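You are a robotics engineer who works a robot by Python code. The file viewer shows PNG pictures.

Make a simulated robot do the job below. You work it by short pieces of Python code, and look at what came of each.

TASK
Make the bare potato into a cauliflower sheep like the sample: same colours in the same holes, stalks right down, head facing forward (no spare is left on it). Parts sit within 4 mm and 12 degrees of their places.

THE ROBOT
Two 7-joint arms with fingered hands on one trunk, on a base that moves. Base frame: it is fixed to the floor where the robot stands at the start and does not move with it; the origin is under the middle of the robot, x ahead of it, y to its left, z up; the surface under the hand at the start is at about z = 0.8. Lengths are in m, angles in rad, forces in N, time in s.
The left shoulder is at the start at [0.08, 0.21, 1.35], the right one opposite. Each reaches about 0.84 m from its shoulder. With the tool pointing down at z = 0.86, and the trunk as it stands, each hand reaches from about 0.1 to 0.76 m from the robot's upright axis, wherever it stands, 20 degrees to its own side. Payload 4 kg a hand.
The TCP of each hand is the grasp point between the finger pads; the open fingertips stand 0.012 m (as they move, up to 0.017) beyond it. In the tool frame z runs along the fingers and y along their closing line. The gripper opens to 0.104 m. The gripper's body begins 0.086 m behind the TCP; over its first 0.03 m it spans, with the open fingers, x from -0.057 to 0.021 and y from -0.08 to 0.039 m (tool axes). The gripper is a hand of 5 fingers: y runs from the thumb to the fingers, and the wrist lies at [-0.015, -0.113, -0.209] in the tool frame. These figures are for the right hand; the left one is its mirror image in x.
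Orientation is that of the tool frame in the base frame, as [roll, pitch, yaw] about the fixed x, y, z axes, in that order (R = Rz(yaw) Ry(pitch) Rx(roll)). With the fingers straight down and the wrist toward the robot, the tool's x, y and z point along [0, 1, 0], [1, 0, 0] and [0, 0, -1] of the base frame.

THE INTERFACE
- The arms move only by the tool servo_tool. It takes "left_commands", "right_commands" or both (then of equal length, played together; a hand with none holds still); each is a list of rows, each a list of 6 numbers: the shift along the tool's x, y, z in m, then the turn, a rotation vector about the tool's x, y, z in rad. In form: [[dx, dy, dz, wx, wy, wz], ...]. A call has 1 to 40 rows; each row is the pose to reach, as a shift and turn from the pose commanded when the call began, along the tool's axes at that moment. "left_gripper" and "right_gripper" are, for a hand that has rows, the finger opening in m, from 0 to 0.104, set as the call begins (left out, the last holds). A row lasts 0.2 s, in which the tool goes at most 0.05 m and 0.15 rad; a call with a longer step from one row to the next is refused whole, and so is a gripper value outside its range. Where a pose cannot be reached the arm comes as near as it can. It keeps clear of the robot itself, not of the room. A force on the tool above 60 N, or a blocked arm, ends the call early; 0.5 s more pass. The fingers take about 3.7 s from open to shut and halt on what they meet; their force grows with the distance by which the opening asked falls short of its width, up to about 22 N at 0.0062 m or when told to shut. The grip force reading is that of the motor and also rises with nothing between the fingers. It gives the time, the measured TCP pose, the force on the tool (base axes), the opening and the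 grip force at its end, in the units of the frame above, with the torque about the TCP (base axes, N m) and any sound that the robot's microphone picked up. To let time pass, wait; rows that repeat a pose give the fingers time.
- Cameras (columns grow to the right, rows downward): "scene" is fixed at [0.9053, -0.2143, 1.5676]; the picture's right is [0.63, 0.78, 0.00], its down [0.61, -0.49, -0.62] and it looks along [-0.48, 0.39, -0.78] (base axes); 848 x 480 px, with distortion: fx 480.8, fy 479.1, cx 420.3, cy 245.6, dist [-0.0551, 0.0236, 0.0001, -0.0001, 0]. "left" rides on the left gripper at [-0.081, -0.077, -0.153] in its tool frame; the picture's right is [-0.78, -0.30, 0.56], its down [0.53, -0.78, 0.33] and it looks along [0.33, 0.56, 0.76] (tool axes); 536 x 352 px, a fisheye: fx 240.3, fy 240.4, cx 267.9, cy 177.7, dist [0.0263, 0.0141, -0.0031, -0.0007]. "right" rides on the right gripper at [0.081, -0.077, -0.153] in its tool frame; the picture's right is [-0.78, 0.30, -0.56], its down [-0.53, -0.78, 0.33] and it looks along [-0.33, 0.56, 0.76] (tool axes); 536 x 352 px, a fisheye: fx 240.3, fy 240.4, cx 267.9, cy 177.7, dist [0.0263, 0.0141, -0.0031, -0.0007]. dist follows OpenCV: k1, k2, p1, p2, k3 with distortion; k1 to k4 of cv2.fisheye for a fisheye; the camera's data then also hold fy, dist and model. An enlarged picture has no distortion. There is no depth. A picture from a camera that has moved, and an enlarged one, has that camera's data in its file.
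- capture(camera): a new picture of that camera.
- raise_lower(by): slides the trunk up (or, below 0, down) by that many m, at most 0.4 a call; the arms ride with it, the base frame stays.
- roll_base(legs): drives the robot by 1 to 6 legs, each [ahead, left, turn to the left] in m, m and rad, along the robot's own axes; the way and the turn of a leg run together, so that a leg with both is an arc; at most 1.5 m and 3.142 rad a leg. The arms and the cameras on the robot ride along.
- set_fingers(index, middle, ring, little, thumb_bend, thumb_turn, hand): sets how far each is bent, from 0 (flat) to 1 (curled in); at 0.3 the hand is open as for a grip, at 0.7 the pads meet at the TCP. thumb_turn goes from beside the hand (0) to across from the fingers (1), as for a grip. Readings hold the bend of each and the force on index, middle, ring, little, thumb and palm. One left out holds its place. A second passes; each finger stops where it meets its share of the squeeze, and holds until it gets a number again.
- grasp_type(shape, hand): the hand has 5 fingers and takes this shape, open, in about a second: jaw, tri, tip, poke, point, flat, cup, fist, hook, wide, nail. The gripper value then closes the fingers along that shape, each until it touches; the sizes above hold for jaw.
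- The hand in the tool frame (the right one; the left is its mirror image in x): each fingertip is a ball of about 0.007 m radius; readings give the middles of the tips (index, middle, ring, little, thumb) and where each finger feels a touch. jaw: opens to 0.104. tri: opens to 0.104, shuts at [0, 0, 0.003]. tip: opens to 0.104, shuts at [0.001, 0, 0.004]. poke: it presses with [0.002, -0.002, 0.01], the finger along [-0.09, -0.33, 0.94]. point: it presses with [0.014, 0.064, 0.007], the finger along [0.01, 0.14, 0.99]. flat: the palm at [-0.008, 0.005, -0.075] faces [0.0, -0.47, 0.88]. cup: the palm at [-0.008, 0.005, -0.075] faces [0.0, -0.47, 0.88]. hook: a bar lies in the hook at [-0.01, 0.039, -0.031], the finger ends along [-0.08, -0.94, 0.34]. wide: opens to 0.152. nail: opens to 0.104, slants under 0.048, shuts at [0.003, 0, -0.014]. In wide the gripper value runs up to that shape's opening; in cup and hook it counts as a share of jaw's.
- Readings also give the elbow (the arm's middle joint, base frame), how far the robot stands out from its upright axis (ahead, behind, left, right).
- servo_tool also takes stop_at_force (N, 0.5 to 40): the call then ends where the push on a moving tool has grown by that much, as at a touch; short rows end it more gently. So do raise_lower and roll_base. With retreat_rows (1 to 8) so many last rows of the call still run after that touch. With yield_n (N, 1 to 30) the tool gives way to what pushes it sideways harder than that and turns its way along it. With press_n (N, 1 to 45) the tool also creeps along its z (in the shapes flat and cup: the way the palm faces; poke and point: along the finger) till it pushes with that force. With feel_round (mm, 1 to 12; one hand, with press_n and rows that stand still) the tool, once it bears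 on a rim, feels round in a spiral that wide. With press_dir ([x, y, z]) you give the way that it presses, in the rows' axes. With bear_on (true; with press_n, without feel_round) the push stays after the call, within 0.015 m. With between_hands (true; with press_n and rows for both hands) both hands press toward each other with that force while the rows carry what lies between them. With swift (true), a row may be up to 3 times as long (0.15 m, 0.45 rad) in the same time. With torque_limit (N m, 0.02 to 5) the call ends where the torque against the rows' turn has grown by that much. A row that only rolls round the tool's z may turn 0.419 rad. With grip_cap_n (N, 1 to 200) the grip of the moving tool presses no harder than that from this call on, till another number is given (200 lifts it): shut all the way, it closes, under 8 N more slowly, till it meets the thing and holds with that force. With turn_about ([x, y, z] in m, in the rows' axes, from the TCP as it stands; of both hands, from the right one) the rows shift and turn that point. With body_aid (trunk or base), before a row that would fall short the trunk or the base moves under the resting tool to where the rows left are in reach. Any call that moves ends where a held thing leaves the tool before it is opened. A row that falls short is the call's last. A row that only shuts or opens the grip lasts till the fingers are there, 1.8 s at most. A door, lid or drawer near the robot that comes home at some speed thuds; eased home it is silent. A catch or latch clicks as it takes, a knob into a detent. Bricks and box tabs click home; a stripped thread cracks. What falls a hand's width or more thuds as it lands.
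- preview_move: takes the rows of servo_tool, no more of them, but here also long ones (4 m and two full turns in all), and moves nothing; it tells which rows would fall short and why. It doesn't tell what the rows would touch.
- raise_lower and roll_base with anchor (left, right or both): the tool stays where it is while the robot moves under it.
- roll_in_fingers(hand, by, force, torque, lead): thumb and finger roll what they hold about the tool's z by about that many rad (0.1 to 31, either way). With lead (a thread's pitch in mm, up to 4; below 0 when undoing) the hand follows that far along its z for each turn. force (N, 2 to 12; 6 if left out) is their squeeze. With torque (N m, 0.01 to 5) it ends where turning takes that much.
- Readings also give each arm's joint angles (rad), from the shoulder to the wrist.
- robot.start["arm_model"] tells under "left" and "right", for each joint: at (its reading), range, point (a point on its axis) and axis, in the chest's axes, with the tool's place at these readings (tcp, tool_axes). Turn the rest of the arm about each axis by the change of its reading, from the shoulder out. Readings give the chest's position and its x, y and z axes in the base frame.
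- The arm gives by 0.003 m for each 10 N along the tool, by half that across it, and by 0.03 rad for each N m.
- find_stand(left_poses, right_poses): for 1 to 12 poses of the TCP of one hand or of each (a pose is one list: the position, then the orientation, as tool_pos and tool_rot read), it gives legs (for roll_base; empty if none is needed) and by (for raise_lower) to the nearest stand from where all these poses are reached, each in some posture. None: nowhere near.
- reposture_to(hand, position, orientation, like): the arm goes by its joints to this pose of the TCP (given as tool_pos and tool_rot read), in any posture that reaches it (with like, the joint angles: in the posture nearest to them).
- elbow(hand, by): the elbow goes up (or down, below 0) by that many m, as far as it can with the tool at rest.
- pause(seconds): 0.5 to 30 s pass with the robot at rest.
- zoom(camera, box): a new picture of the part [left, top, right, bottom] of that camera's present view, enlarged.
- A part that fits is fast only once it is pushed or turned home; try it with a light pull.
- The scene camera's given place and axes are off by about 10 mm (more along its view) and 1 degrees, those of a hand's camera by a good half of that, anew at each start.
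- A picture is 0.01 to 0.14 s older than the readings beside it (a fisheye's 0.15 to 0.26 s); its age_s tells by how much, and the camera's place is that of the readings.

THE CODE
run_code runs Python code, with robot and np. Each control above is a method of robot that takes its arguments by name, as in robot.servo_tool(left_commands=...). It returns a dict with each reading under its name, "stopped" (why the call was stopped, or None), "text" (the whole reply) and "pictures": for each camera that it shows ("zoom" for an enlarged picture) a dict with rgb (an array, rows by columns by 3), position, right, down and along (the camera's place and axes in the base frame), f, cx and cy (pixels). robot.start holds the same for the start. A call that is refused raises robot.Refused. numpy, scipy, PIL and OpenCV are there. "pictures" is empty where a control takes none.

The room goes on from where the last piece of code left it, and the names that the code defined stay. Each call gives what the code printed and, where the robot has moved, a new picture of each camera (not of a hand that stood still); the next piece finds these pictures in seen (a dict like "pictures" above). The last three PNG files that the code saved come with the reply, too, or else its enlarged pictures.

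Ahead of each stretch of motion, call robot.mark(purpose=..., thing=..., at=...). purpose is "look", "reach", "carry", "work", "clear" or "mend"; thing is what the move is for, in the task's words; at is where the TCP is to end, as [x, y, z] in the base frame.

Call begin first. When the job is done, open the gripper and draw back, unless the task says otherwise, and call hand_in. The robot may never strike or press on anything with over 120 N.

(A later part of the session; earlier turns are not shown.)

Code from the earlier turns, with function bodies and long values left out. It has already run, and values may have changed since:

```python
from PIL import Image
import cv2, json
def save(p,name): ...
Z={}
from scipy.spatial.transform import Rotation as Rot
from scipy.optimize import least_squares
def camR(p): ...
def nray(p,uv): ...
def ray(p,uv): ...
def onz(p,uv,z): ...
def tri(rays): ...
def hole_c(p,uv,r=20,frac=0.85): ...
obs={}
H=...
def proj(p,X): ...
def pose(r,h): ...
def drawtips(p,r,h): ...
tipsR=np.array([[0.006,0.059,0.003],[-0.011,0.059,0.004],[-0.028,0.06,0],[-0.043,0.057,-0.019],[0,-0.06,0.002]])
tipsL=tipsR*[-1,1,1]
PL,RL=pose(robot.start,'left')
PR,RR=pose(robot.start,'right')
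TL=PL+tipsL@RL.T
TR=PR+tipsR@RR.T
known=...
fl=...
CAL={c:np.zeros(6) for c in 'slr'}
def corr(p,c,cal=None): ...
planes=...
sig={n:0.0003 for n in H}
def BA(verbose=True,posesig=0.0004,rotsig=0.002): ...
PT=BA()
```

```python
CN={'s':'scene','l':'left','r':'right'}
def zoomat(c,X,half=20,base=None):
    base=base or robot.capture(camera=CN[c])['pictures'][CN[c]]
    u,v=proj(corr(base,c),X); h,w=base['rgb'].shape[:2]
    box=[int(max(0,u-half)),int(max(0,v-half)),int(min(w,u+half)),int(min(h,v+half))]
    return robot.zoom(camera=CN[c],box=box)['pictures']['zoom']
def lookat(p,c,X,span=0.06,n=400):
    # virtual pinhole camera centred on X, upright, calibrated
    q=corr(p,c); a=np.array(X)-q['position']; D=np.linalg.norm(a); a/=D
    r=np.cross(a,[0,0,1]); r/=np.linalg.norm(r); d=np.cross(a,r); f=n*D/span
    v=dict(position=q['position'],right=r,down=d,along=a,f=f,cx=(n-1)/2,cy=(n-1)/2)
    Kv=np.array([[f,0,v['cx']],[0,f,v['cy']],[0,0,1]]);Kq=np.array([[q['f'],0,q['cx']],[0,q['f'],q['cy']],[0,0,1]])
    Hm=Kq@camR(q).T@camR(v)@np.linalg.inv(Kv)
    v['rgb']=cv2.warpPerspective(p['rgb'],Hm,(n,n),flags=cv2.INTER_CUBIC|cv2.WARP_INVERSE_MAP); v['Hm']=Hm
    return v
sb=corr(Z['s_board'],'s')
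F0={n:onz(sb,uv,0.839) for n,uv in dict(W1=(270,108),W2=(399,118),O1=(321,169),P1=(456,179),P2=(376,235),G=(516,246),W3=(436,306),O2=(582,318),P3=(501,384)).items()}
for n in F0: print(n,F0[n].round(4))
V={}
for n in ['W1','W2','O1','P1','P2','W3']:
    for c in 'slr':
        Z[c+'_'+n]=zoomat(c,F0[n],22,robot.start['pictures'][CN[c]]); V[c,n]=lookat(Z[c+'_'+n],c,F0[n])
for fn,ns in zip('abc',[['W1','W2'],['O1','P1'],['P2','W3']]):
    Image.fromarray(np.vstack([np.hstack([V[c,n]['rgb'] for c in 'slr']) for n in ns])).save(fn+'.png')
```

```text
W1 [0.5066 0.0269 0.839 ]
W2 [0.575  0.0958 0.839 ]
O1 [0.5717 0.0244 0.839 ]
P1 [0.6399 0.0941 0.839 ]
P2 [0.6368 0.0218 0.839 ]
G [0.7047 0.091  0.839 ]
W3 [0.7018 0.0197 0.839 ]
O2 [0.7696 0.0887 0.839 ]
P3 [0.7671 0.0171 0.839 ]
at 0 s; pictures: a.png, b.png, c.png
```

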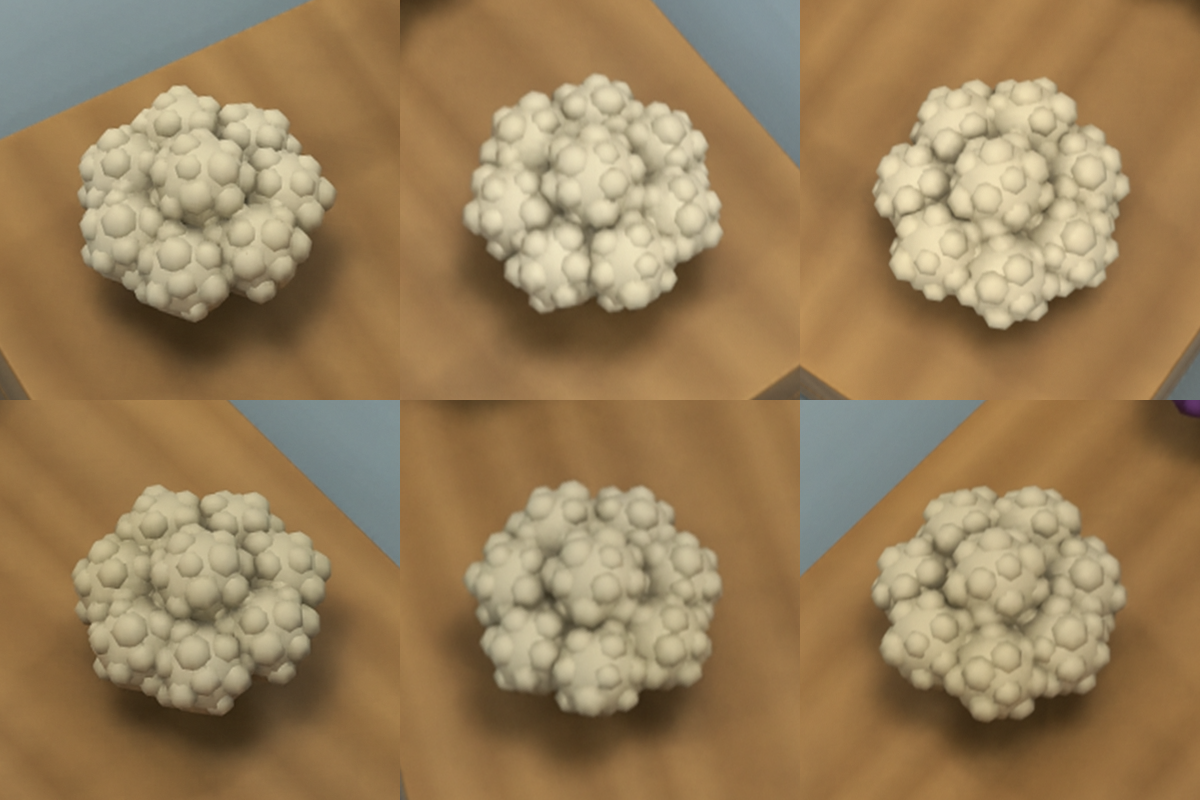

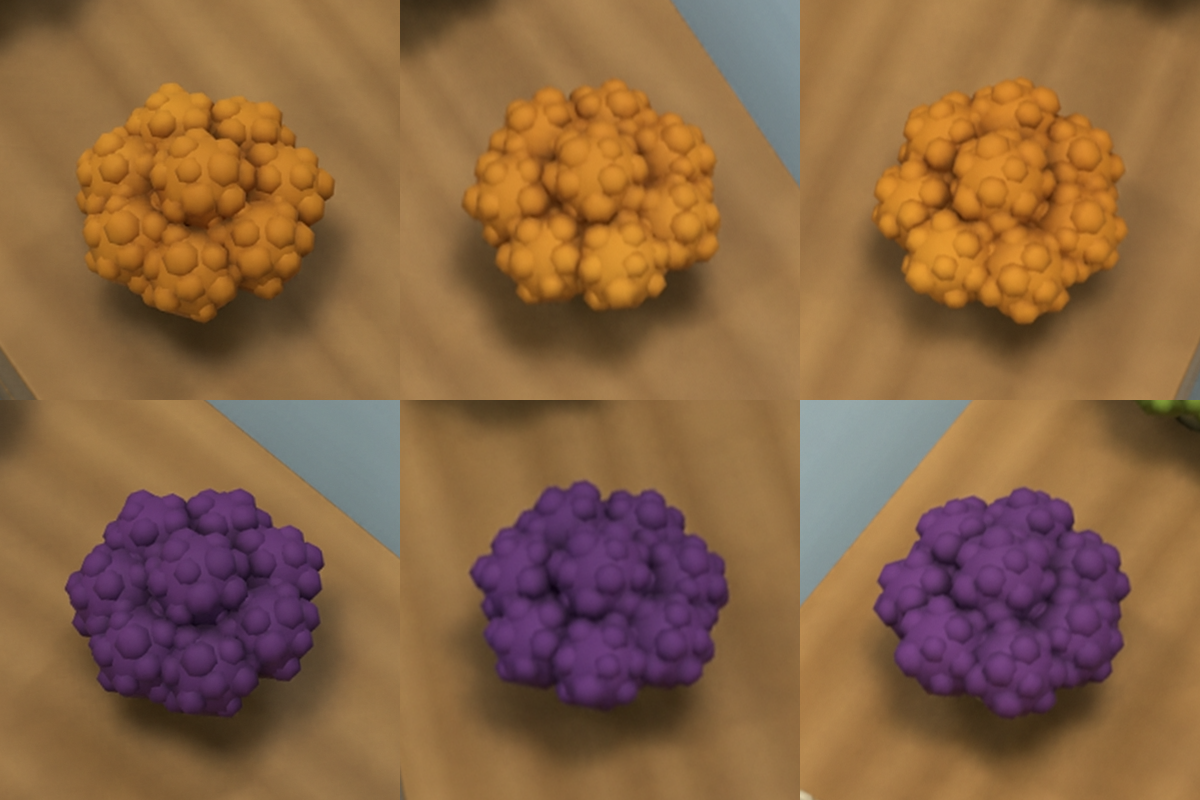

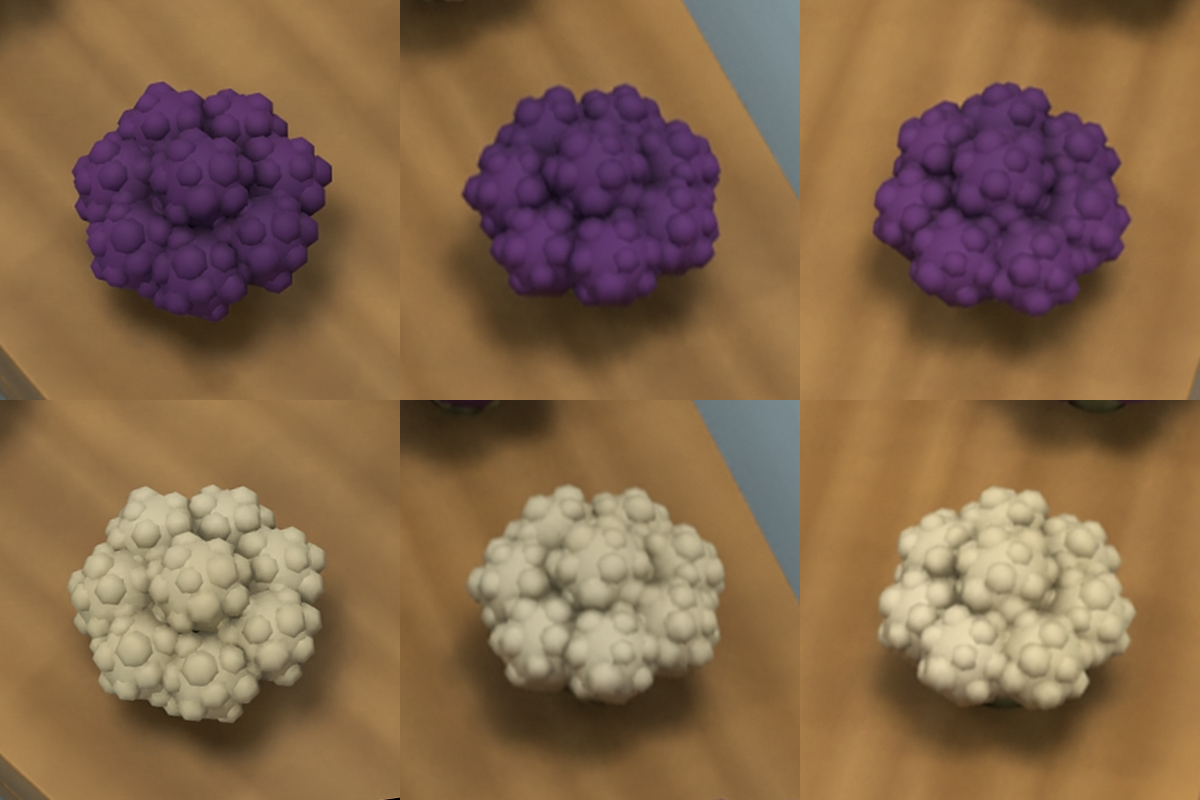

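```python
print('peg hole',onz(corr(Z['s_head'],'s'),(443,215),0.821))
hc=PT['headc']
for c in 'slr':
    Z[c+'_hd']=zoomat(c,hc,24,robot.start['pictures'][CN[c]]); V[c,'hd']=lookat(Z[c+'_hd'],c,hc)
    sh=hc+(PT['seyeL']-PT['eyeL'])
    Z[c+'_shd']=zoomat(c,sh,24,robot.start['pictures'][CN[c]]); V[c,'shd']=lookat(Z[c+'_shd'],c,sh)
Image.fromarray(np.vstack([np.hstack([V[c,n]['rgb'] for c in 'slr']) for n in ['hd','shd']])).save('a.png')
for c in 'slr':
    for n in ['H','L1']:
        Z[c+'_'+n]=zoomat(c,PT[n],16,robot.start['pictures'][CN[c]]); V[c,n]=lookat(Z[c+'_'+n],c,PT[n],span=0.02)
Image.fromarray(np.vstack([np.hstack([V[c,n]['rgb'] for c in 'slr']) for n in ['H','L1']])).save('b.png')
R0=np.array([[0,1,0],[1,0,0],[0,0,-1.]]).T
def Ryaw(deg): return Rot.from_euler('z',deg,degrees=True).as_matrix()@R0
def row(P0,Rc,P,R): return list(Rc.T@(np.array(P)-P0))+list(Rot.from_matrix(Rc.T@R).as_rotvec())
for P,y in [((0.7017,0.0195,0.845),0),((0.7017,0.0195,0.845),-45),((0.6366,0.022,0.845),0),((0.6394,0.0936,0.845),0),((0.5716,0.0245,0.845),0),((0.6,0.375,0.875),-45),((0.6,0.375,0.875),45),((0.576,0.243,0.875),88),((0.5,0.1,0.845),-2)]:
    print(P,y,robot.preview_move(left_commands=[row(PL,RL,P,Ryaw(y))])['text'])
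```

```text
peg hole [0.5096618  0.09893033 0.821     ]
(0.7017, 0.0195, 0.845) 0 left hand would fall short: row 1 (row 1: joint 4 at its end (1 is at the shoulder); short by 0.014 m and 0.0 rad; the last pose is in reach with the trunk moved by -0.15 m; with body_aid the robot looks for a place from which the rows are in reach)
left fingertips at the last pose, as now bent (base frame): [[0.759, 0.013, 0.843], [0.76, 0.03, 0.842], [0.761, 0.047, 0.846], [0.758, 0.062, 0.865], [0.642, 0.019, 0.844]]
(0.7017, 0.0195, 0.845) -45 left hand would fall short: row 1 (row 1: joint 4 at its end (1 is at the shoulder); short by 0.033 m and 0.052 rad; the last pose is in reach with the trunk moved by -0.1 m; with body_aid the robot looks for a place from which the rows are in reach)
left fingertips at the last pose, as now bent (base frame): [[0.738, -0.026, 0.843], [0.75, -0.015, 0.842], [0.763, -0.004, 0.846], [0.771, 0.009, 0.865], [0.659, 0.061, 0.844]]
(0.6366, 0.022, 0.845) 0 every row is in reach
left fingertips at the last pose, as now bent (base frame): [[0.694, 0.015, 0.843], [0.695, 0.032, 0.842], [0.696, 0.049, 0.846], [0.693, 0.064, 0.865], [0.577, 0.021, 0.844]]
(0.6394, 0.0936, 0.845) 0 every row is in reach
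left fingertips at the last pose, as now bent (base frame): [[0.696, 0.087, 0.843], [0.697, 0.104, 0.842], [0.698, 0.121, 0.846], [0.695, 0.136, 0.865], [0.579, 0.093, 0.844]]
(0.5716, 0.0245, 0.845) 0 every row is in reach
left fingertips at the last pose, as now bent (base frame): [[0.629, 0.018, 0.843], [0.63, 0.035, 0.842], [0.631, 0.052, 0.846], [0.628, 0.067, 0.865], [0.512, 0.024, 0.843]]
(0.6, 0.375, 0.875) -45 every row is in reach
left fingertips at the last pose, as now bent (base frame): [[0.636, 0.329, 0.873], [0.649, 0.34, 0.872], [0.661, 0.352, 0.876], [0.67, 0.365, 0.895], [0.557, 0.416, 0.873]]
(0.6, 0.375, 0.875) 45 every row is in reach
left fingertips at the last pose, as now bent (base frame): [[0.644, 0.411, 0.872], [0.633, 0.424, 0.871], [0.622, 0.437, 0.875], [0.609, 0.445, 0.894], [0.557, 0.333, 0.873]]
(0.576, 0.243, 0.875) 88 every row is in reach
left fingertips at the last pose, as now bent (base frame): [[0.583, 0.3, 0.872], [0.566, 0.302, 0.871], [0.549, 0.303, 0.875], [0.534, 0.301, 0.894], [0.573, 0.183, 0.873]]
(0.5, 0.1, 0.845) -2 every row is in reach
left fingertips at the last pose, as now bent (base frame): [[0.557, 0.091, 0.843], [0.558, 0.108, 0.842], [0.56, 0.125, 0.846], [0.557, 0.14, 0.865], [0.44, 0.102, 0.843]]
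at 0 s; pictures: scene, a.png, b.png
```

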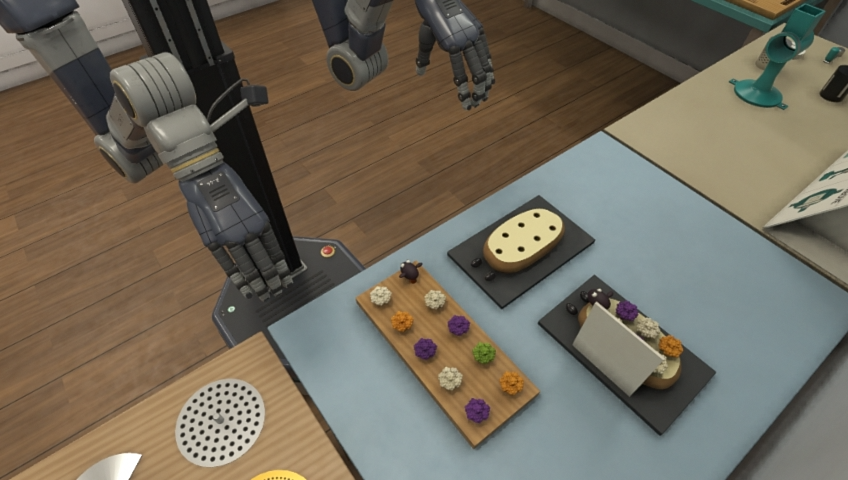

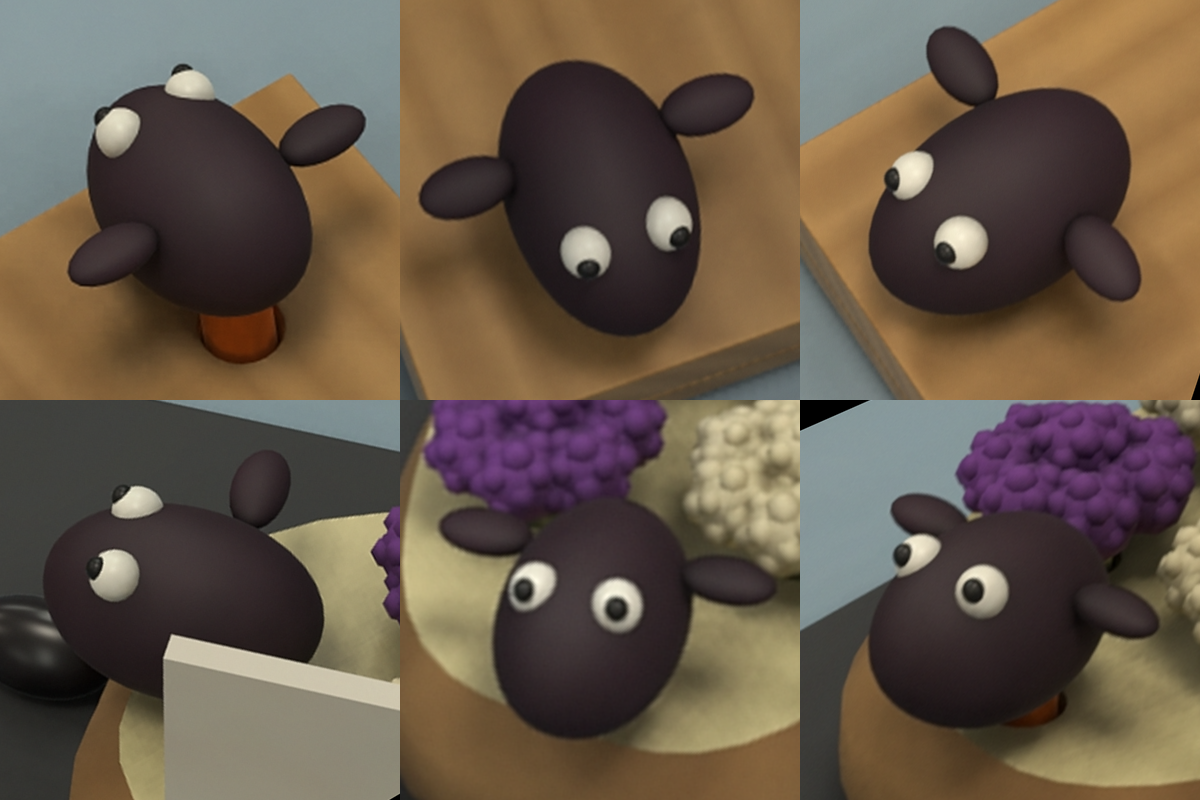

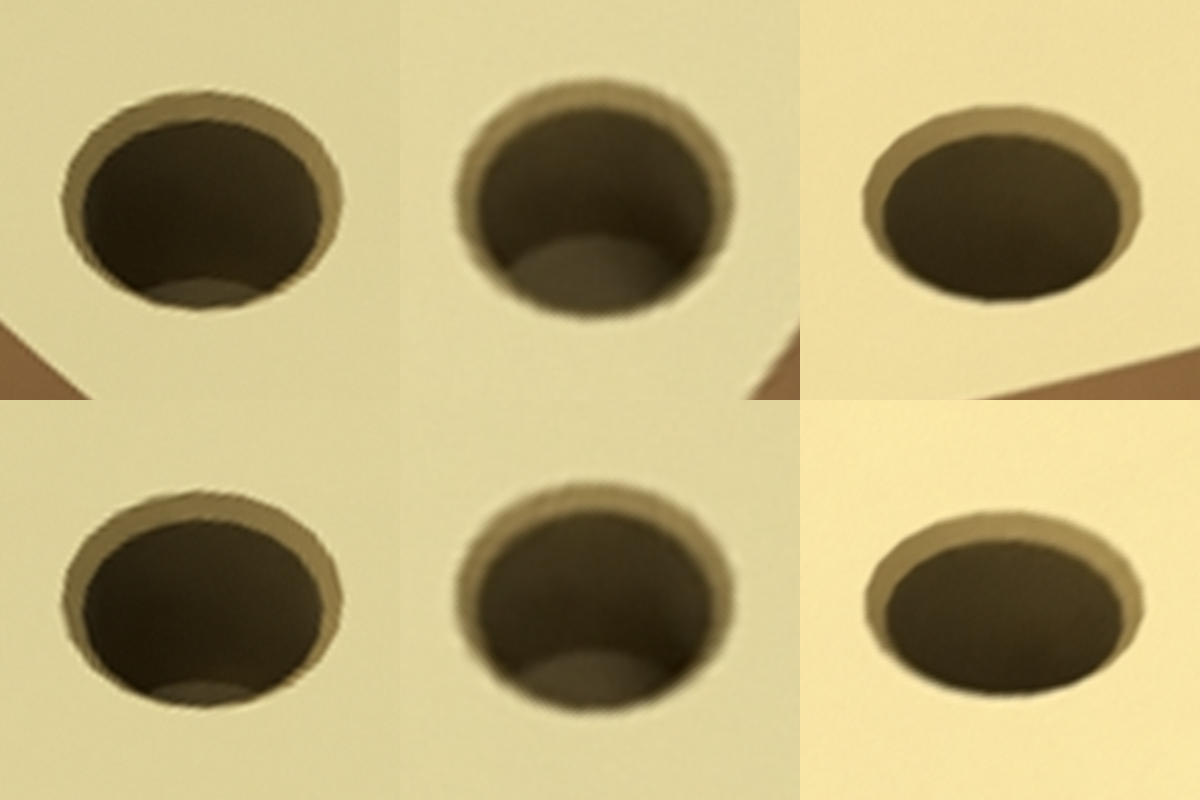

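```python
def lobes(v,pts,z):
    X=np.array([onz(v,uv,z) for uv in pts]); c=X.mean(0); a=np.arctan2(X[:,1]-c[1],X[:,0]-c[0])
    print(c.round(4),np.degrees(a).round(0),np.degrees(np.angle(np.exp(7j*a).mean()))/7,np.linalg.norm(X-c,axis=1).round(4))
lobes(V['l','W1'],[(200,108),(272,140),(284,214),(232,270),(148,268),(103,205),(122,132)],0.839)
lobes(V['s','W3'],[(150,125),(232,120),(288,165),(280,240),(208,278),(130,255),(105,185)],0.839)
# top-down rectified views
def ortho(p,c,ctr,z,span=0.2,n=600):
    q=corr(p,c); src=[];dst=[(0,0),(n-1,0),(n-1,n-1),(0,n-1)]
    for u,v in dst: src.append(proj(q,[ctr[0]+(0.5-v/(n-1))*span,ctr[1]+(0.5-u/(n-1))*span,z]))
    return cv2.warpPerspective(p['rgb'],cv2.getPerspectiveTransform(np.float32(src),np.float32(dst)),(n,n),flags=cv2.INTER_CUBIC)
Image.fromarray(np.hstack([ortho(Z['l_sample'],'l',(0.83,0.297),0.869,0.24),ortho(Z['s_pot'],'s',(0.578,0.31),0.8505,0.24)])).save('a.png')
for n,uv in dict(pur=(192,345),wh=(171,294),org=(152,250),wh2=(254,296),pur2=(231,246),wh3=(209,201)).items(): print(n,onz(corr(Z['l_sample'],'l'),uv,0.869).round(4))
```

```text
[0.5083 0.0265 0.839 ] [ -43.  -93. -146.  164.  113.   61.    9.] 9.117938566271135 [0.0141 0.0145 0.014  0.0144 0.0146 0.0139 0.0148]
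[0.7013 0.0202 0.839 ] [ 165.  110.   62.   11.  -42.  -95. -145.] 9.326915089594538 [0.0137 0.0133 0.0143 0.0141 0.0135 0.0141 0.0142]
pur [0.8089 0.3187 0.869 ]
wh [0.8531 0.3184 0.869 ]
org [0.8946 0.3186 0.869 ]
wh2 [0.8083 0.2759 0.869 ]
pur2 [0.8519 0.2752 0.869 ]
wh3 [0.895  0.2753 0.869 ]
at 0 s; pictures: a.png
```

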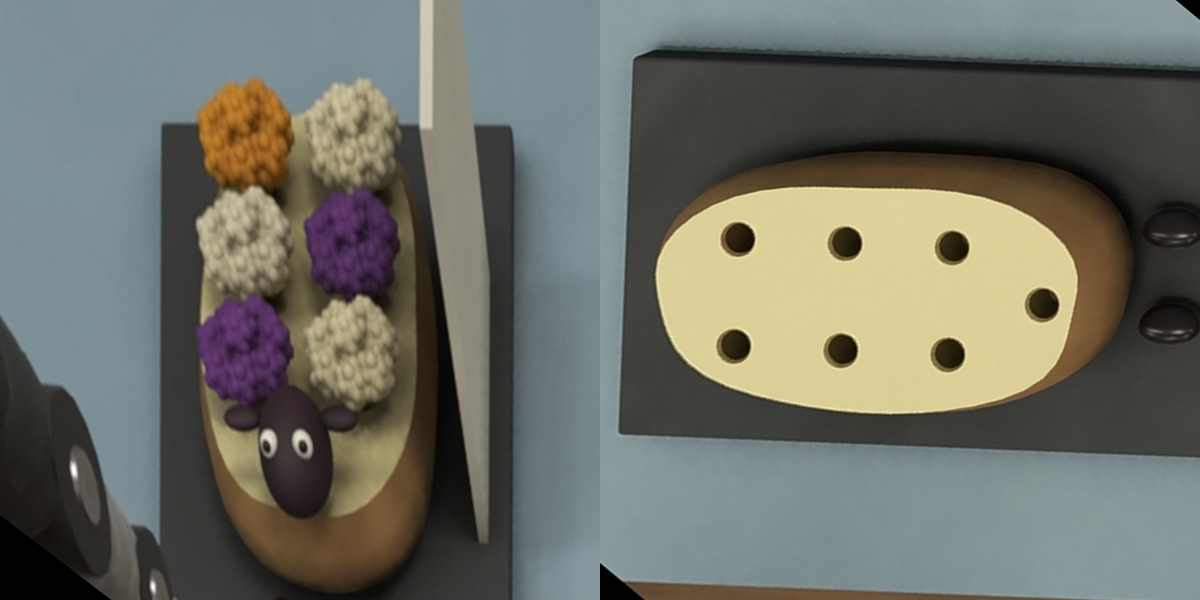

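```python
from scipy.spatial.transform import Slerp
last=robot.start
def show(r):
    P,R=pose(r,'left'); e=Rot.from_matrix(R@R0.T).as_euler('xyz',degrees=True)
    print('t',r['clock'],'stop',r['stopped'],'P',P.round(4),'rpy',e.round(1),'F',r['left_force'],'w',r['left_gripper_width'],'gf',r['left_finger_force'],r['left_finger forces'])
def tipsW(r):
    P,R=pose(r,'left'); return P+np.array(r['left_fingertips'])@R.T
def mkpath(pts,R1,rad=0.03,vmax=0.042,wmax=0.13,rspan=(0,1),nmin=3):
    P0,Rc=pose(last,'left'); W=[P0]+[np.array(p,float) for p in pts]; C=[W[0]]
    for i in range(1,len(W)-1):
        a,b,c=W[i-1],W[i],W[i+1]; la,lc=np.linalg.norm(a-b),np.linalg.norm(c-b)
        ra=min(rad,la*(0.9 if i==1 else 0.5)); rc=min(rad,lc*(0.9 if i==len(W)-2 else 0.5))
        A=b+(a-b)/la*ra; B=b+(c-b)/lc*rc
        C+=[(1-t)**2*A+2*t*(1-t)*b+t*t*B for t in np.linspace(0,1,15)]
    C=np.array(C+[W[-1]]); s=np.r_[0,np.cumsum(np.linalg.norm(np.diff(C,axis=0),axis=1))]; s/=max(s[-1],1e-9)
    rv=Rot.from_matrix(Rc.T@R1).as_rotvec()
    def ease(t,a=0.3):
        t=np.clip(t,0,1); v=1/(1-a)
        return np.where(t<a,v*t*t/(2*a),np.where(t>1-a,1-v*(1-t)**2/(2*a),v*(t-a/2)))
    for n in range(nmin,41):
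        t=np.linspace(0,1,n+1); u=ease(t); Ps=np.stack([np.interp(u,s,C[:,k]) for k in range(3)],1)
        w=ease((t-rspan[0])/(rspan[1]-rspan[0]),0.2)
        if np.linalg.norm(np.diff(Ps,axis=0),axis=1).max()<=vmax and np.diff(w).max()*np.linalg.norm(rv)<=wmax: break
    return [[float(x) for x in list(Rc.T@(p-P0))+list(rv*k)] for p,k in zip(Ps[1:],w[1:])]
def go(pts,R1=None,grip=None,kw={},hold=0,**k):
    global last
    if R1 is None: R1=pose(last,'left')[1]
    rows=mkpath(pts,R1,**k); rows+= [rows[-1]]*hold
    a=dict(left_commands=rows,**kw)
    if grip is not None: a['left_gripper']=grip
    last=robot.servo_tool(**a); show(last); return last
robot.mark(purpose='reach',thing='head',at=[0.498,0.099,0.849])
last=robot.grasp_type(shape='tri',hand='left'); print(last['left_fingertips'])
go([(0.498,0.099,0.94),(0.498,0.099,0.888)],Ryaw(-2.2),grip=0.060,rad=0.05)
print(last['text']); print(tipsW(last).round(4))
```

```text
[[-0.0074, 0.0572, 0.0033], [0.0089, 0.0591, 0.0041], [0.0243, -0.0081, -0.0505], [0.0362, -0.0092, -0.0552], [0.0006, -0.0594, 0.0024]]
t 4.2 stop None P [0.4971 0.0993 0.887 ] rpy [-0.2  0.1 -2.1] F [0.2, -0.2, -0.1] w 0.06 gf 0.0 [0.1, 0.0, 0.0, 0.0, 0.0, 0.1]
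clock: 4.2
left_tool_pos: [0.4971, 0.0993, 0.887]
left_tool_rot: [-3.139, 0.003, 1.535]
left_force: [0.2, -0.2, -0.1]
left_ft_torque: [-0.01, 0.01, 0.0]
left_gripper_width: 0.06
left_finger_force: 0.0
left_shape: tri
left_bend: [0.47, 0.47, 0.95, 0.96, 0.47, 1.0]
left_finger forces: [0.1, 0.0, 0.0, 0.0, 0.0, 0.1]
left_fingertips: [[-0.0071, 0.0374, 0.0035], [0.0084, 0.0362, 0.0041], [0.0251, -0.0067, -0.0546], [0.0357, -0.0077, -0.0622], [-0.0002, -0.0372, 0.0032]]
left_joint angles: [-0.024, 0.136, -0.304, 1.536, -0.159, -1.049, 0.339]
left_elbow: [0.1018, 0.2145, 1.0494]
right_tool_pos: [0.4694, -0.1289, 1.048]
right_tool_rot: [-3.141, -0.001, 1.571]
right_force: [0.1, -0.6, -0.1]
right_ft_torque: [0.06, 0.0, 0.0]
right_gripper_width: 0.1038
right_finger_force: 0.0
right_shape: jaw
right_bend: [0.3, 0.3, 0.3, 0.3, 0.3, 0.97]
right_finger forces: [0.0, 0.1, 0.0, 0.1, 0.0, 0.0]
right_fingertips: [[0.0066, 0.0576, 0.0023], [-0.0111, 0.0587, 0.0042], [-0.0278, 0.0587, 0.0], [-0.0432, 0.057, -0.0187], [0.0, -0.0586, 0.0017]]
right_joint angles: [-0.374, 0.271, 0.155, 1.981, -0.168, -1.611, 0.148]
right_elbow: [0.1358, -0.1862, 1.0567]
left joints allow a turn about the tool's z of: [3.142, -2.618]
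trunk travel left (down, up): [-0.725, 0.115]
robot x, y, heading: [0.0004, 0.0019, -0.003]
stands out: [0.566, 0.27, 0.276, 0.294]
chest position: [0.0029, 0.0005, 1.3508]
chest axes: [[1.0, 0.0, -0.002], [0.0, 1.0, 0.0], [0.002, 0.0, 1.0]]
[[0.5342 0.0909 0.8834]
 [0.5336 0.1064 0.8828]
 [0.4914 0.1248 0.9415]
 [0.4909 0.1354 0.9491]
 [0.4599 0.1004 0.8839]]
at 4 s; pictures: scene, left
```

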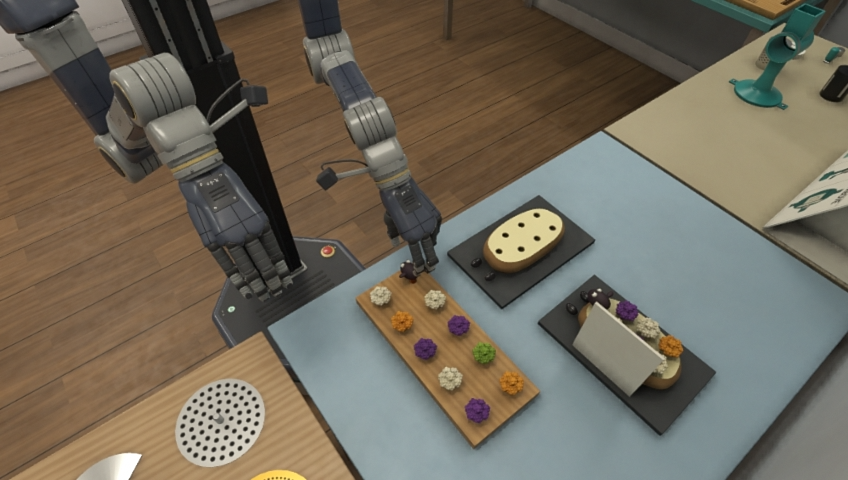

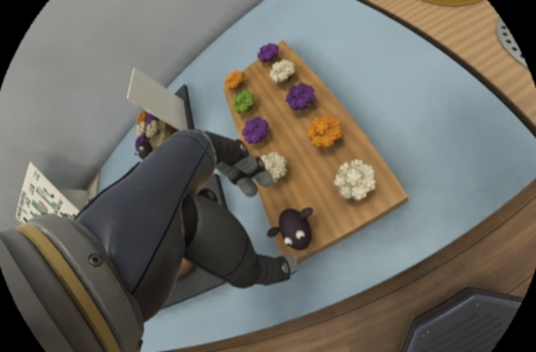

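```python
Z['l_h2']=robot.zoom(camera='left',box=[250,195,335,280])['pictures']['zoom']
Z['l_b2']=robot.zoom(camera='left',box=[325,145,415,235])['pictures']['zoom']
Z['l_c2']=robot.zoom(camera='left',box=[210,30,300,120])['pictures']['zoom']
Z['s_h2']=robot.zoom(camera='scene',box=[360,210,480,290])['pictures']['zoom']
def marks(k,pts,tips=None):
    q=corr(Z[k],k[0]); im=drawtips(q,tips,'left') if tips else q['rgb'].copy()
    for X in pts:
        u,v=proj(q,X); cv2.drawMarker(im,(int(round(u)),int(round(v))),(0,255,0),cv2.MARKER_CROSS,9,1)
    return im
pts=[PT[n] for n in ['eyeL','eyeR','earL','earR','headc','b1','b2','b3','b4','W1']]
Image.fromarray(np.hstack([marks('l_h2',pts,last),marks('l_b2',pts)])).save('a.png')
Image.fromarray(marks('l_c2',pts)).save('b.png')
Image.fromarray(marks('s_h2',pts,last)).save('c.png')
for n in ['eyeL','eyeR','earL','earR','headc','b2']: print(n,proj(corr(Z['l_h2'],'l'),PT[n]).round(1))
print(Z['l_h2']['f'])
```

```text
eyeL [294.6 240.3]
eyeR [224.4 280.3]
earL [326.5 107.7]
earR [134.8 219.5]
headc [261.7 206. ]
b2 [208.  431.4]
1374.9
at 4 s; pictures: a.png, b.png, c.png
```

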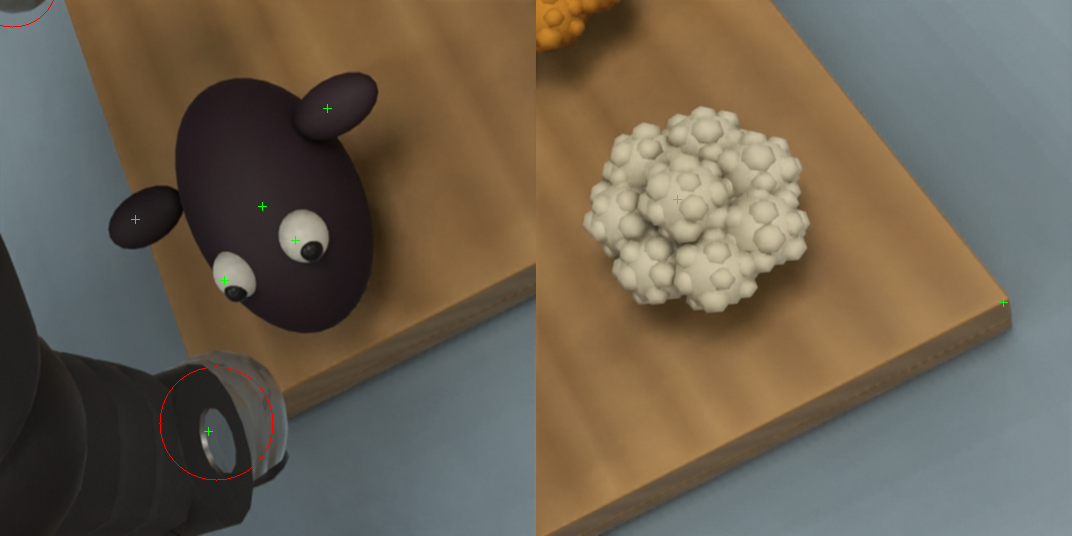

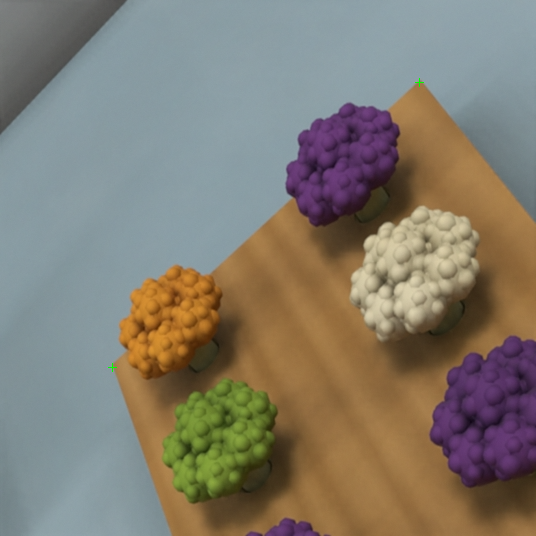

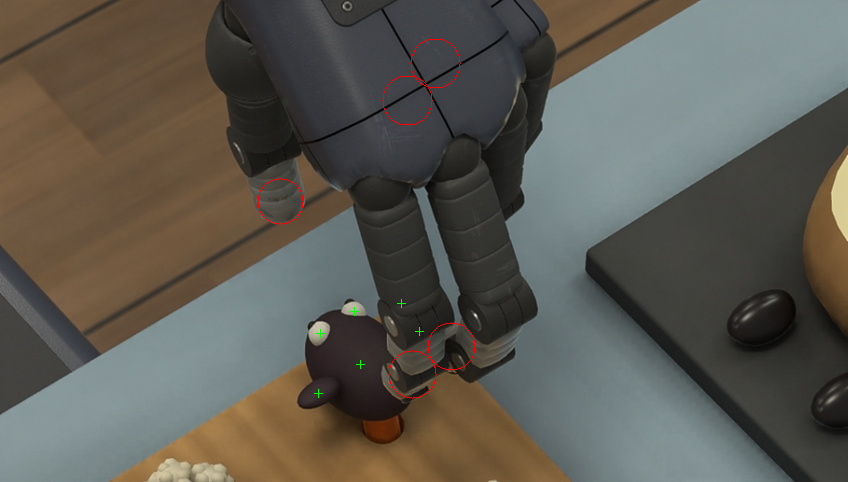

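```python
obs['eyeL'].append(('l_h2',(303.5,236)));obs['eyeR'].append(('l_h2',(234,275)))
obs['earL'].append(('l_h2',(336,106)));obs['earR'].append(('l_h2',(146,217)));obs['headc'].append(('l_h2',(274,205)))
obs['b1'].append(('l_b2',(1009-536,301)));obs['W1'].append(('l_b2',(686-536,198)))
obs['b4'].append(('l_c2',(420,82)));obs['b3'].append(('l_c2',(114,365)))
for n in ['earL','earR','headc']: sig[n]=0.0003
T=tipsW(last)
known+= [('s_h2',(280,199),T[4],.001),('s_h2',(408,374),T[0],.0015)]
PT=BA()
print('peg hole',onz(corr(Z['s_head'],'s'),(443,215),PT['b1'][2]))
```

```text
cost 34.333777855336834 374
s [ 0.0054 -0.0033  0.0016 -0.0103  0.0034  0.0089]
l [-0.0044  0.0014 -0.0019  0.002   0.0125 -0.0002]
r [-0.0005 -0.0042  0.0069  0.0058 -0.0008 -0.0033]
H [0.5762 0.2533 0.8493] [0.7 0.8 1.1] [0.4, 0.6, 0.3]
L1 [0.5992 0.2894 0.8493] [0.8 0.9 1.1] [0.3, 0.5, 0.3]
L2 [0.601  0.3323 0.8493] [0.8 1.  1.1] [0.3, 0.6, 0.4]
L3 [0.6028 0.3752 0.8494] [0.9 1.1 1.1] [0.3, 0.5, 0.4]
R1 [0.5562 0.2911 0.8493] [0.8 0.9 1.1] [0.4, 0.6, 0.3]
R2 [0.558  0.334  0.8493] [0.8 1.  1.1] [0.3, 0.5, 0.4]
R3 [0.5598 0.3769 0.8493] [0.9 1.1 1.1] [0.4, 0.4]
sl1 [0.495  0.1965 0.8106] [0.9 0.9 1.3] [1.1, 1.1, 1.9]
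sl2 [0.6531 0.1908 0.8107] [0.9 0.9 1.3] [0.7, 0.9, 0.5]
sl3 [0.6631 0.4498 0.8108] [1.2 1.6 1.3] [0.3, 0.2, 0.5]
b1 [ 0.4715 -0.0056  0.8198] [0.7 0.7 1.2] [0.2, 0.7, 0.7, 0.3]
b2 [0.4764 0.1333 0.8199] [0.7 0.8 1.2] [0.5, 0.3, 0.5]
b3 [0.8058 0.1206 0.8198] [1.1 1.  1.2] [0.2, 0.7, 1.4, 0.9]
b4 [ 0.8014 -0.0188  0.8199] [1.1 0.9 1.2] [1.2, 1.1, 0.2, 0.2]
eyeL [0.4867 0.0931 0.85  ] [0.7 0.7 1.1] [0.5, 0.2, 0.7, 0.5]
eyeR [0.4871 0.1063 0.85  ] [0.7 0.7 1.1] [0.4, 0.3, 0.7, 0.7]
earL [0.5028 0.0799 0.848 ] [0.6 0.6 0.9] [0.3, 0.1, 0.5, 0.4]
earR [0.5044 0.118  0.8478] [0.6 0.6 0.9] [0.4, 0.1, 0.6, 0.6]
headc [0.498  0.0996 0.8395] [0.6 0.6 1. ] [0.2, 0.3, 0.2, 0.6]
card1 [0.7854 0.231  0.9508] [1.  1.  1.1] [0.6, 0.7, 1.2]
card2 [0.9045 0.2299 0.9506] [1.2 1.2 1.2] [0.2, 0.4, 0.5]
seyeL [0.7592 0.2921 0.8798] [1.  1.1 1.2] [0.2, 0.6, 0.6]
seyeR [0.7597 0.3053 0.8799] [1.1 1.2 1.2] [0.5, 0.8, 0.4]
ss1 [0.7144 0.2183 0.8105] [1.  1.  1.3] [0.1, 1.3, 1.3]
W1 [0.5067 0.0268 0.8465] [0.7 0.6 1.2] [0.5, 0.5, 1.1, 0.5]
W2 [0.5744 0.0966 0.8454] [0.7 0.7 1.3] [0.5, 0.8, 0.8]
peg hole [0.50954328 0.09899626 0.81977092]
at 4 s; pictures: none, as the robot has not moved
```

```python
robot.mark(purpose='reach',thing='head',at=[0.497,0.0993,0.842])
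go([(0.497,0.0993,0.842)],Ryaw(-2.2),vmax=0.018)
def grip(w,n=3,**kw):
    global last
    last=robot.servo_tool(left_commands=[[0]*6]*n,left_gripper=w,**kw); show(last); print(last['left_fingertips'])
grip(0.0,n=2,grip_cap_n=8)
print(last['text'][:900])
def views(X,half=40,sh=30,span=0.09,name='a.png',pts=[]):
    out=[]
    for c,h in (('l',half),('s',sh)):
        z=zoomat(c,X,h); v=lookat(z,c,X,span=span,n=540); V[c]=v; V[c+'z']=z; im=v['rgb'].copy()
        for Y in pts:
            u,w=proj(v,Y); cv2.drawMarker(im,(int(round(u)),int(round(w))),(0,255,0),cv2.MARKER_CROSS,9,1)
        out.append(im)
    Image.fromarray(np.hstack(out)).save(name)
hp=[PT[n] for n in ['eyeL','eyeR','earL','earR','headc']]
views(PT['headc'],half=65,pts=hp)
```

```text
t 5.5 stop None P [0.4955 0.0967 0.8426] rpy [ 0.1 -0.3 -2.2] F [0.7, -0.2, 0.2] w 0.06 gf 0.0 [0.0, 0.0, 0.0, 0.0, 0.0, 0.0]
t 7.4 stop None P [0.4958 0.0971 0.8428] rpy [-0.1 -0.4 -2.1] F [0.5, 0.8, -0.3] w 0.0343 gf 5.7 [2.3, 2.7, 0.0, 0.0, 4.3, 0.0]
[[-0.0095, 0.0223, 0.004], [0.0079, 0.0269, 0.0045], [0.025, -0.008, -0.0613], [0.0354, -0.0074, -0.0669], [-0.0008, -0.0258, 0.0025]]
clock: 7.4
left_tool_pos: [0.4958, 0.0971, 0.8428]
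left_tool_rot: [3.134, 0.001, 1.534]
left_force: [0.5, 0.8, -0.3]
left_mean force: [0.44, 0.02, -0.06]
left_ft_torque: [-0.01, 0.04, -0.04]
left_gripper_width: 0.0343
left_finger_force: 5.7
left_shape: tri
left_bend: [0.58, 0.56, 0.99, 1.0, 0.56, 1.0]
left_finger forces: [2.3, 2.7, 0.0, 0.0, 4.3, 0.0]
left_fingertips: [[-0.0095, 0.0223, 0.004], [0.0079, 0.0269, 0.0045], [0.025, -0.008, -0.0613], [0.0354, -0.0074, -0.0669], [-0.0008, -0.0258, 0.0025]]
left_touch: [[-0.0049, 0.0181, 0.0035], [0.0065, 0.0214, 0.0029], -, -, [0.0015, -0.0204, 0.0041]]
left_joint angles: [-0.031, 0.115, -0.305, 1.405, -0.194, -0.895, 0.38]
left_elbow: [0.0954, 0.2137, 1.0494]
right_tool_pos: [0.4694, -0.1288, 1.0479]
right_tool_rot: [-3.141, -0.001, 1.571]
right_force: [-1.2, 0.2, -0.2]
right_mean force: [0.11, -0.26, 0.06]
right_ft_torque: [-0.01, -0.01, -0.
at 7 s; pictures: scene, left, a.png
```

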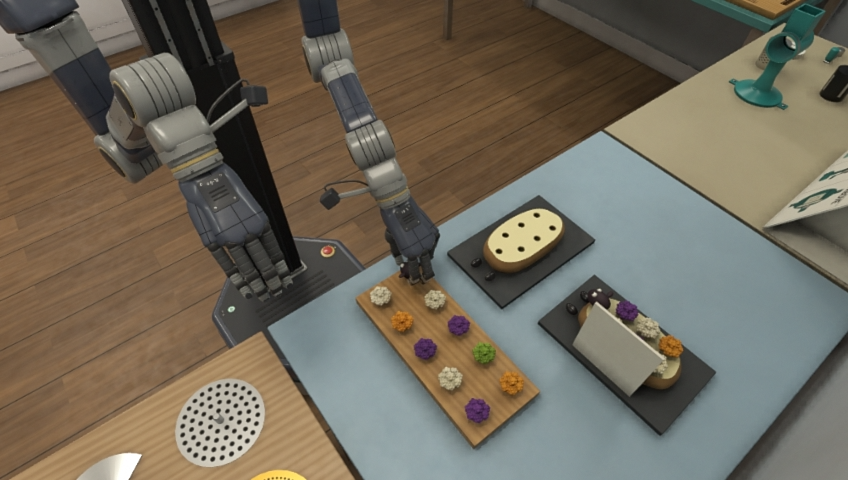

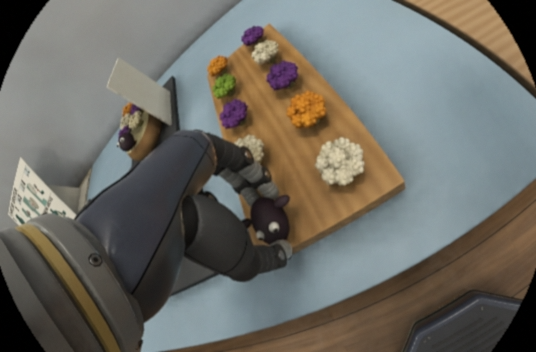

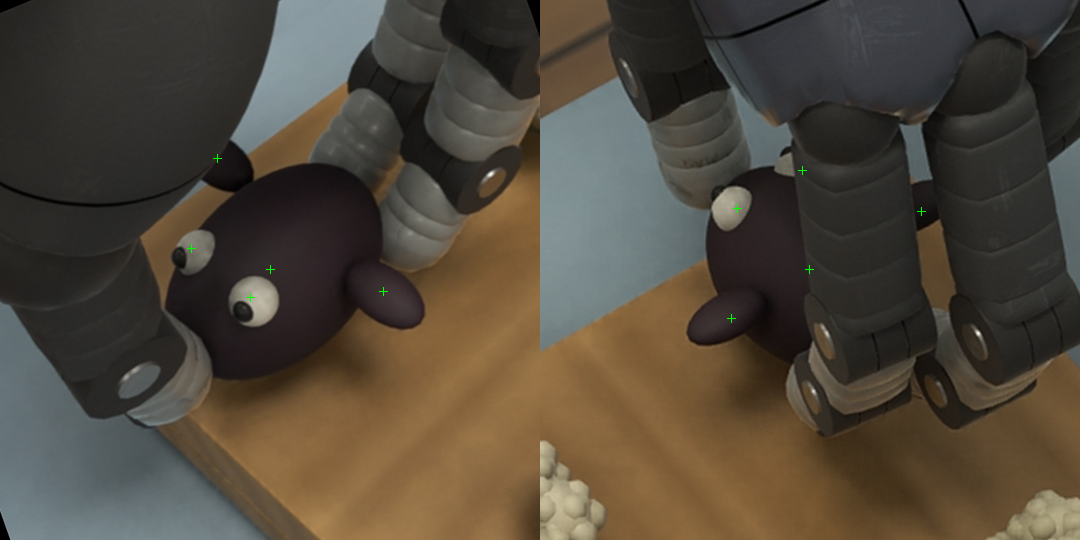

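```python
Pg,Rg=pose(last,'left')
Z['l_hg']=robot.zoom(camera='left',box=[225,175,315,265])['pictures']['zoom']
def carry_rows(P1,R1,ztop,lift=(0.003,0.009,0.018),vmax=0.04,wmax=0.14,down=(0.012,0.004,0.0)):
    P0,Rc=pose(last,'left'); P1=np.array(P1,float); up=np.array([0,0,1.])
    A=P0+up*lift[-1]; B=P1+up*down[0]
    t=np.linspace(0,1,200)[:,None]
    c=[A,np.r_[A[:2],ztop],np.r_[A[:2],ztop],np.r_[B[:2],ztop],np.r_[B[:2],ztop],B]
    from math import comb
    C=sum(comb(5,i)*t**i*(1-t)**(5-i)*c[i] for i in range(6))
    s=np.r_[0,np.cumsum(np.linalg.norm(np.diff(C,axis=0),axis=1))]; s/=s[-1]
    rv=Rot.from_matrix(Rc.T@R1).as_rotvec()
    for n in range(3,34):
        wts=np.minimum(1,0.4+0.3*np.minimum(np.arange(n),np.arange(n)[::-1])); u=np.r_[0,np.cumsum(wts)]/wts.sum()
        Ps=np.stack([np.interp(u,s,C[:,k]) for k in range(3)],1)
        if np.linalg.norm(np.diff(Ps,axis=0),axis=1).max()<=vmax and np.diff(u).max()*np.linalg.norm(rv)<=wmax: break
    L=[(P0+up*l,0) for l in lift]+list(zip(Ps[1:],u[1:]))+[(P1+up*d,1) for d in down[1:]]
    return [[float(x) for x in list(Rc.T@(p-P0))+list(rv*k)] for p,k in L]
def run(rows,**kw):
    global last
    last=robot.servo_tool(left_commands=rows,**kw); show(last); return last
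robot.mark(purpose='carry',thing='head',at=[0.5776,0.2401,0.872])
run(carry_rows((0.5776,0.2401,0.894),Ryaw(87.7),0.93))
print(last['left_fingertips'])
Z['l_hg2']=robot.zoom(camera='left',box=[225,175,315,265])['pictures']['zoom']
Image.fromarray(np.hstack([Z['l_hg']['rgb'],Z['l_hg2']['rgb']])).save('b.png')
views(PT['H']+[0,0,0.012],half=65,pts=[PT[n] for n in H])
```

```text
t 11.3 stop None P [0.5797 0.2404 0.894 ] rpy [ 0.3 -0.1 87.5] F [-0.8, -0.1, 0.4] w 0.0344 gf 5.0 [2.1, 3.0, 0.0, 0.0, 4.8, 0.0]
[[-0.0095, 0.0223, 0.004], [0.0081, 0.0249, 0.0039], [0.025, -0.0053, -0.0653], [0.0367, -0.0044, -0.0699], [-0.0012, -0.0264, 0.0031]]
at 11 s; pictures: scene, left, b.png, a.png
```

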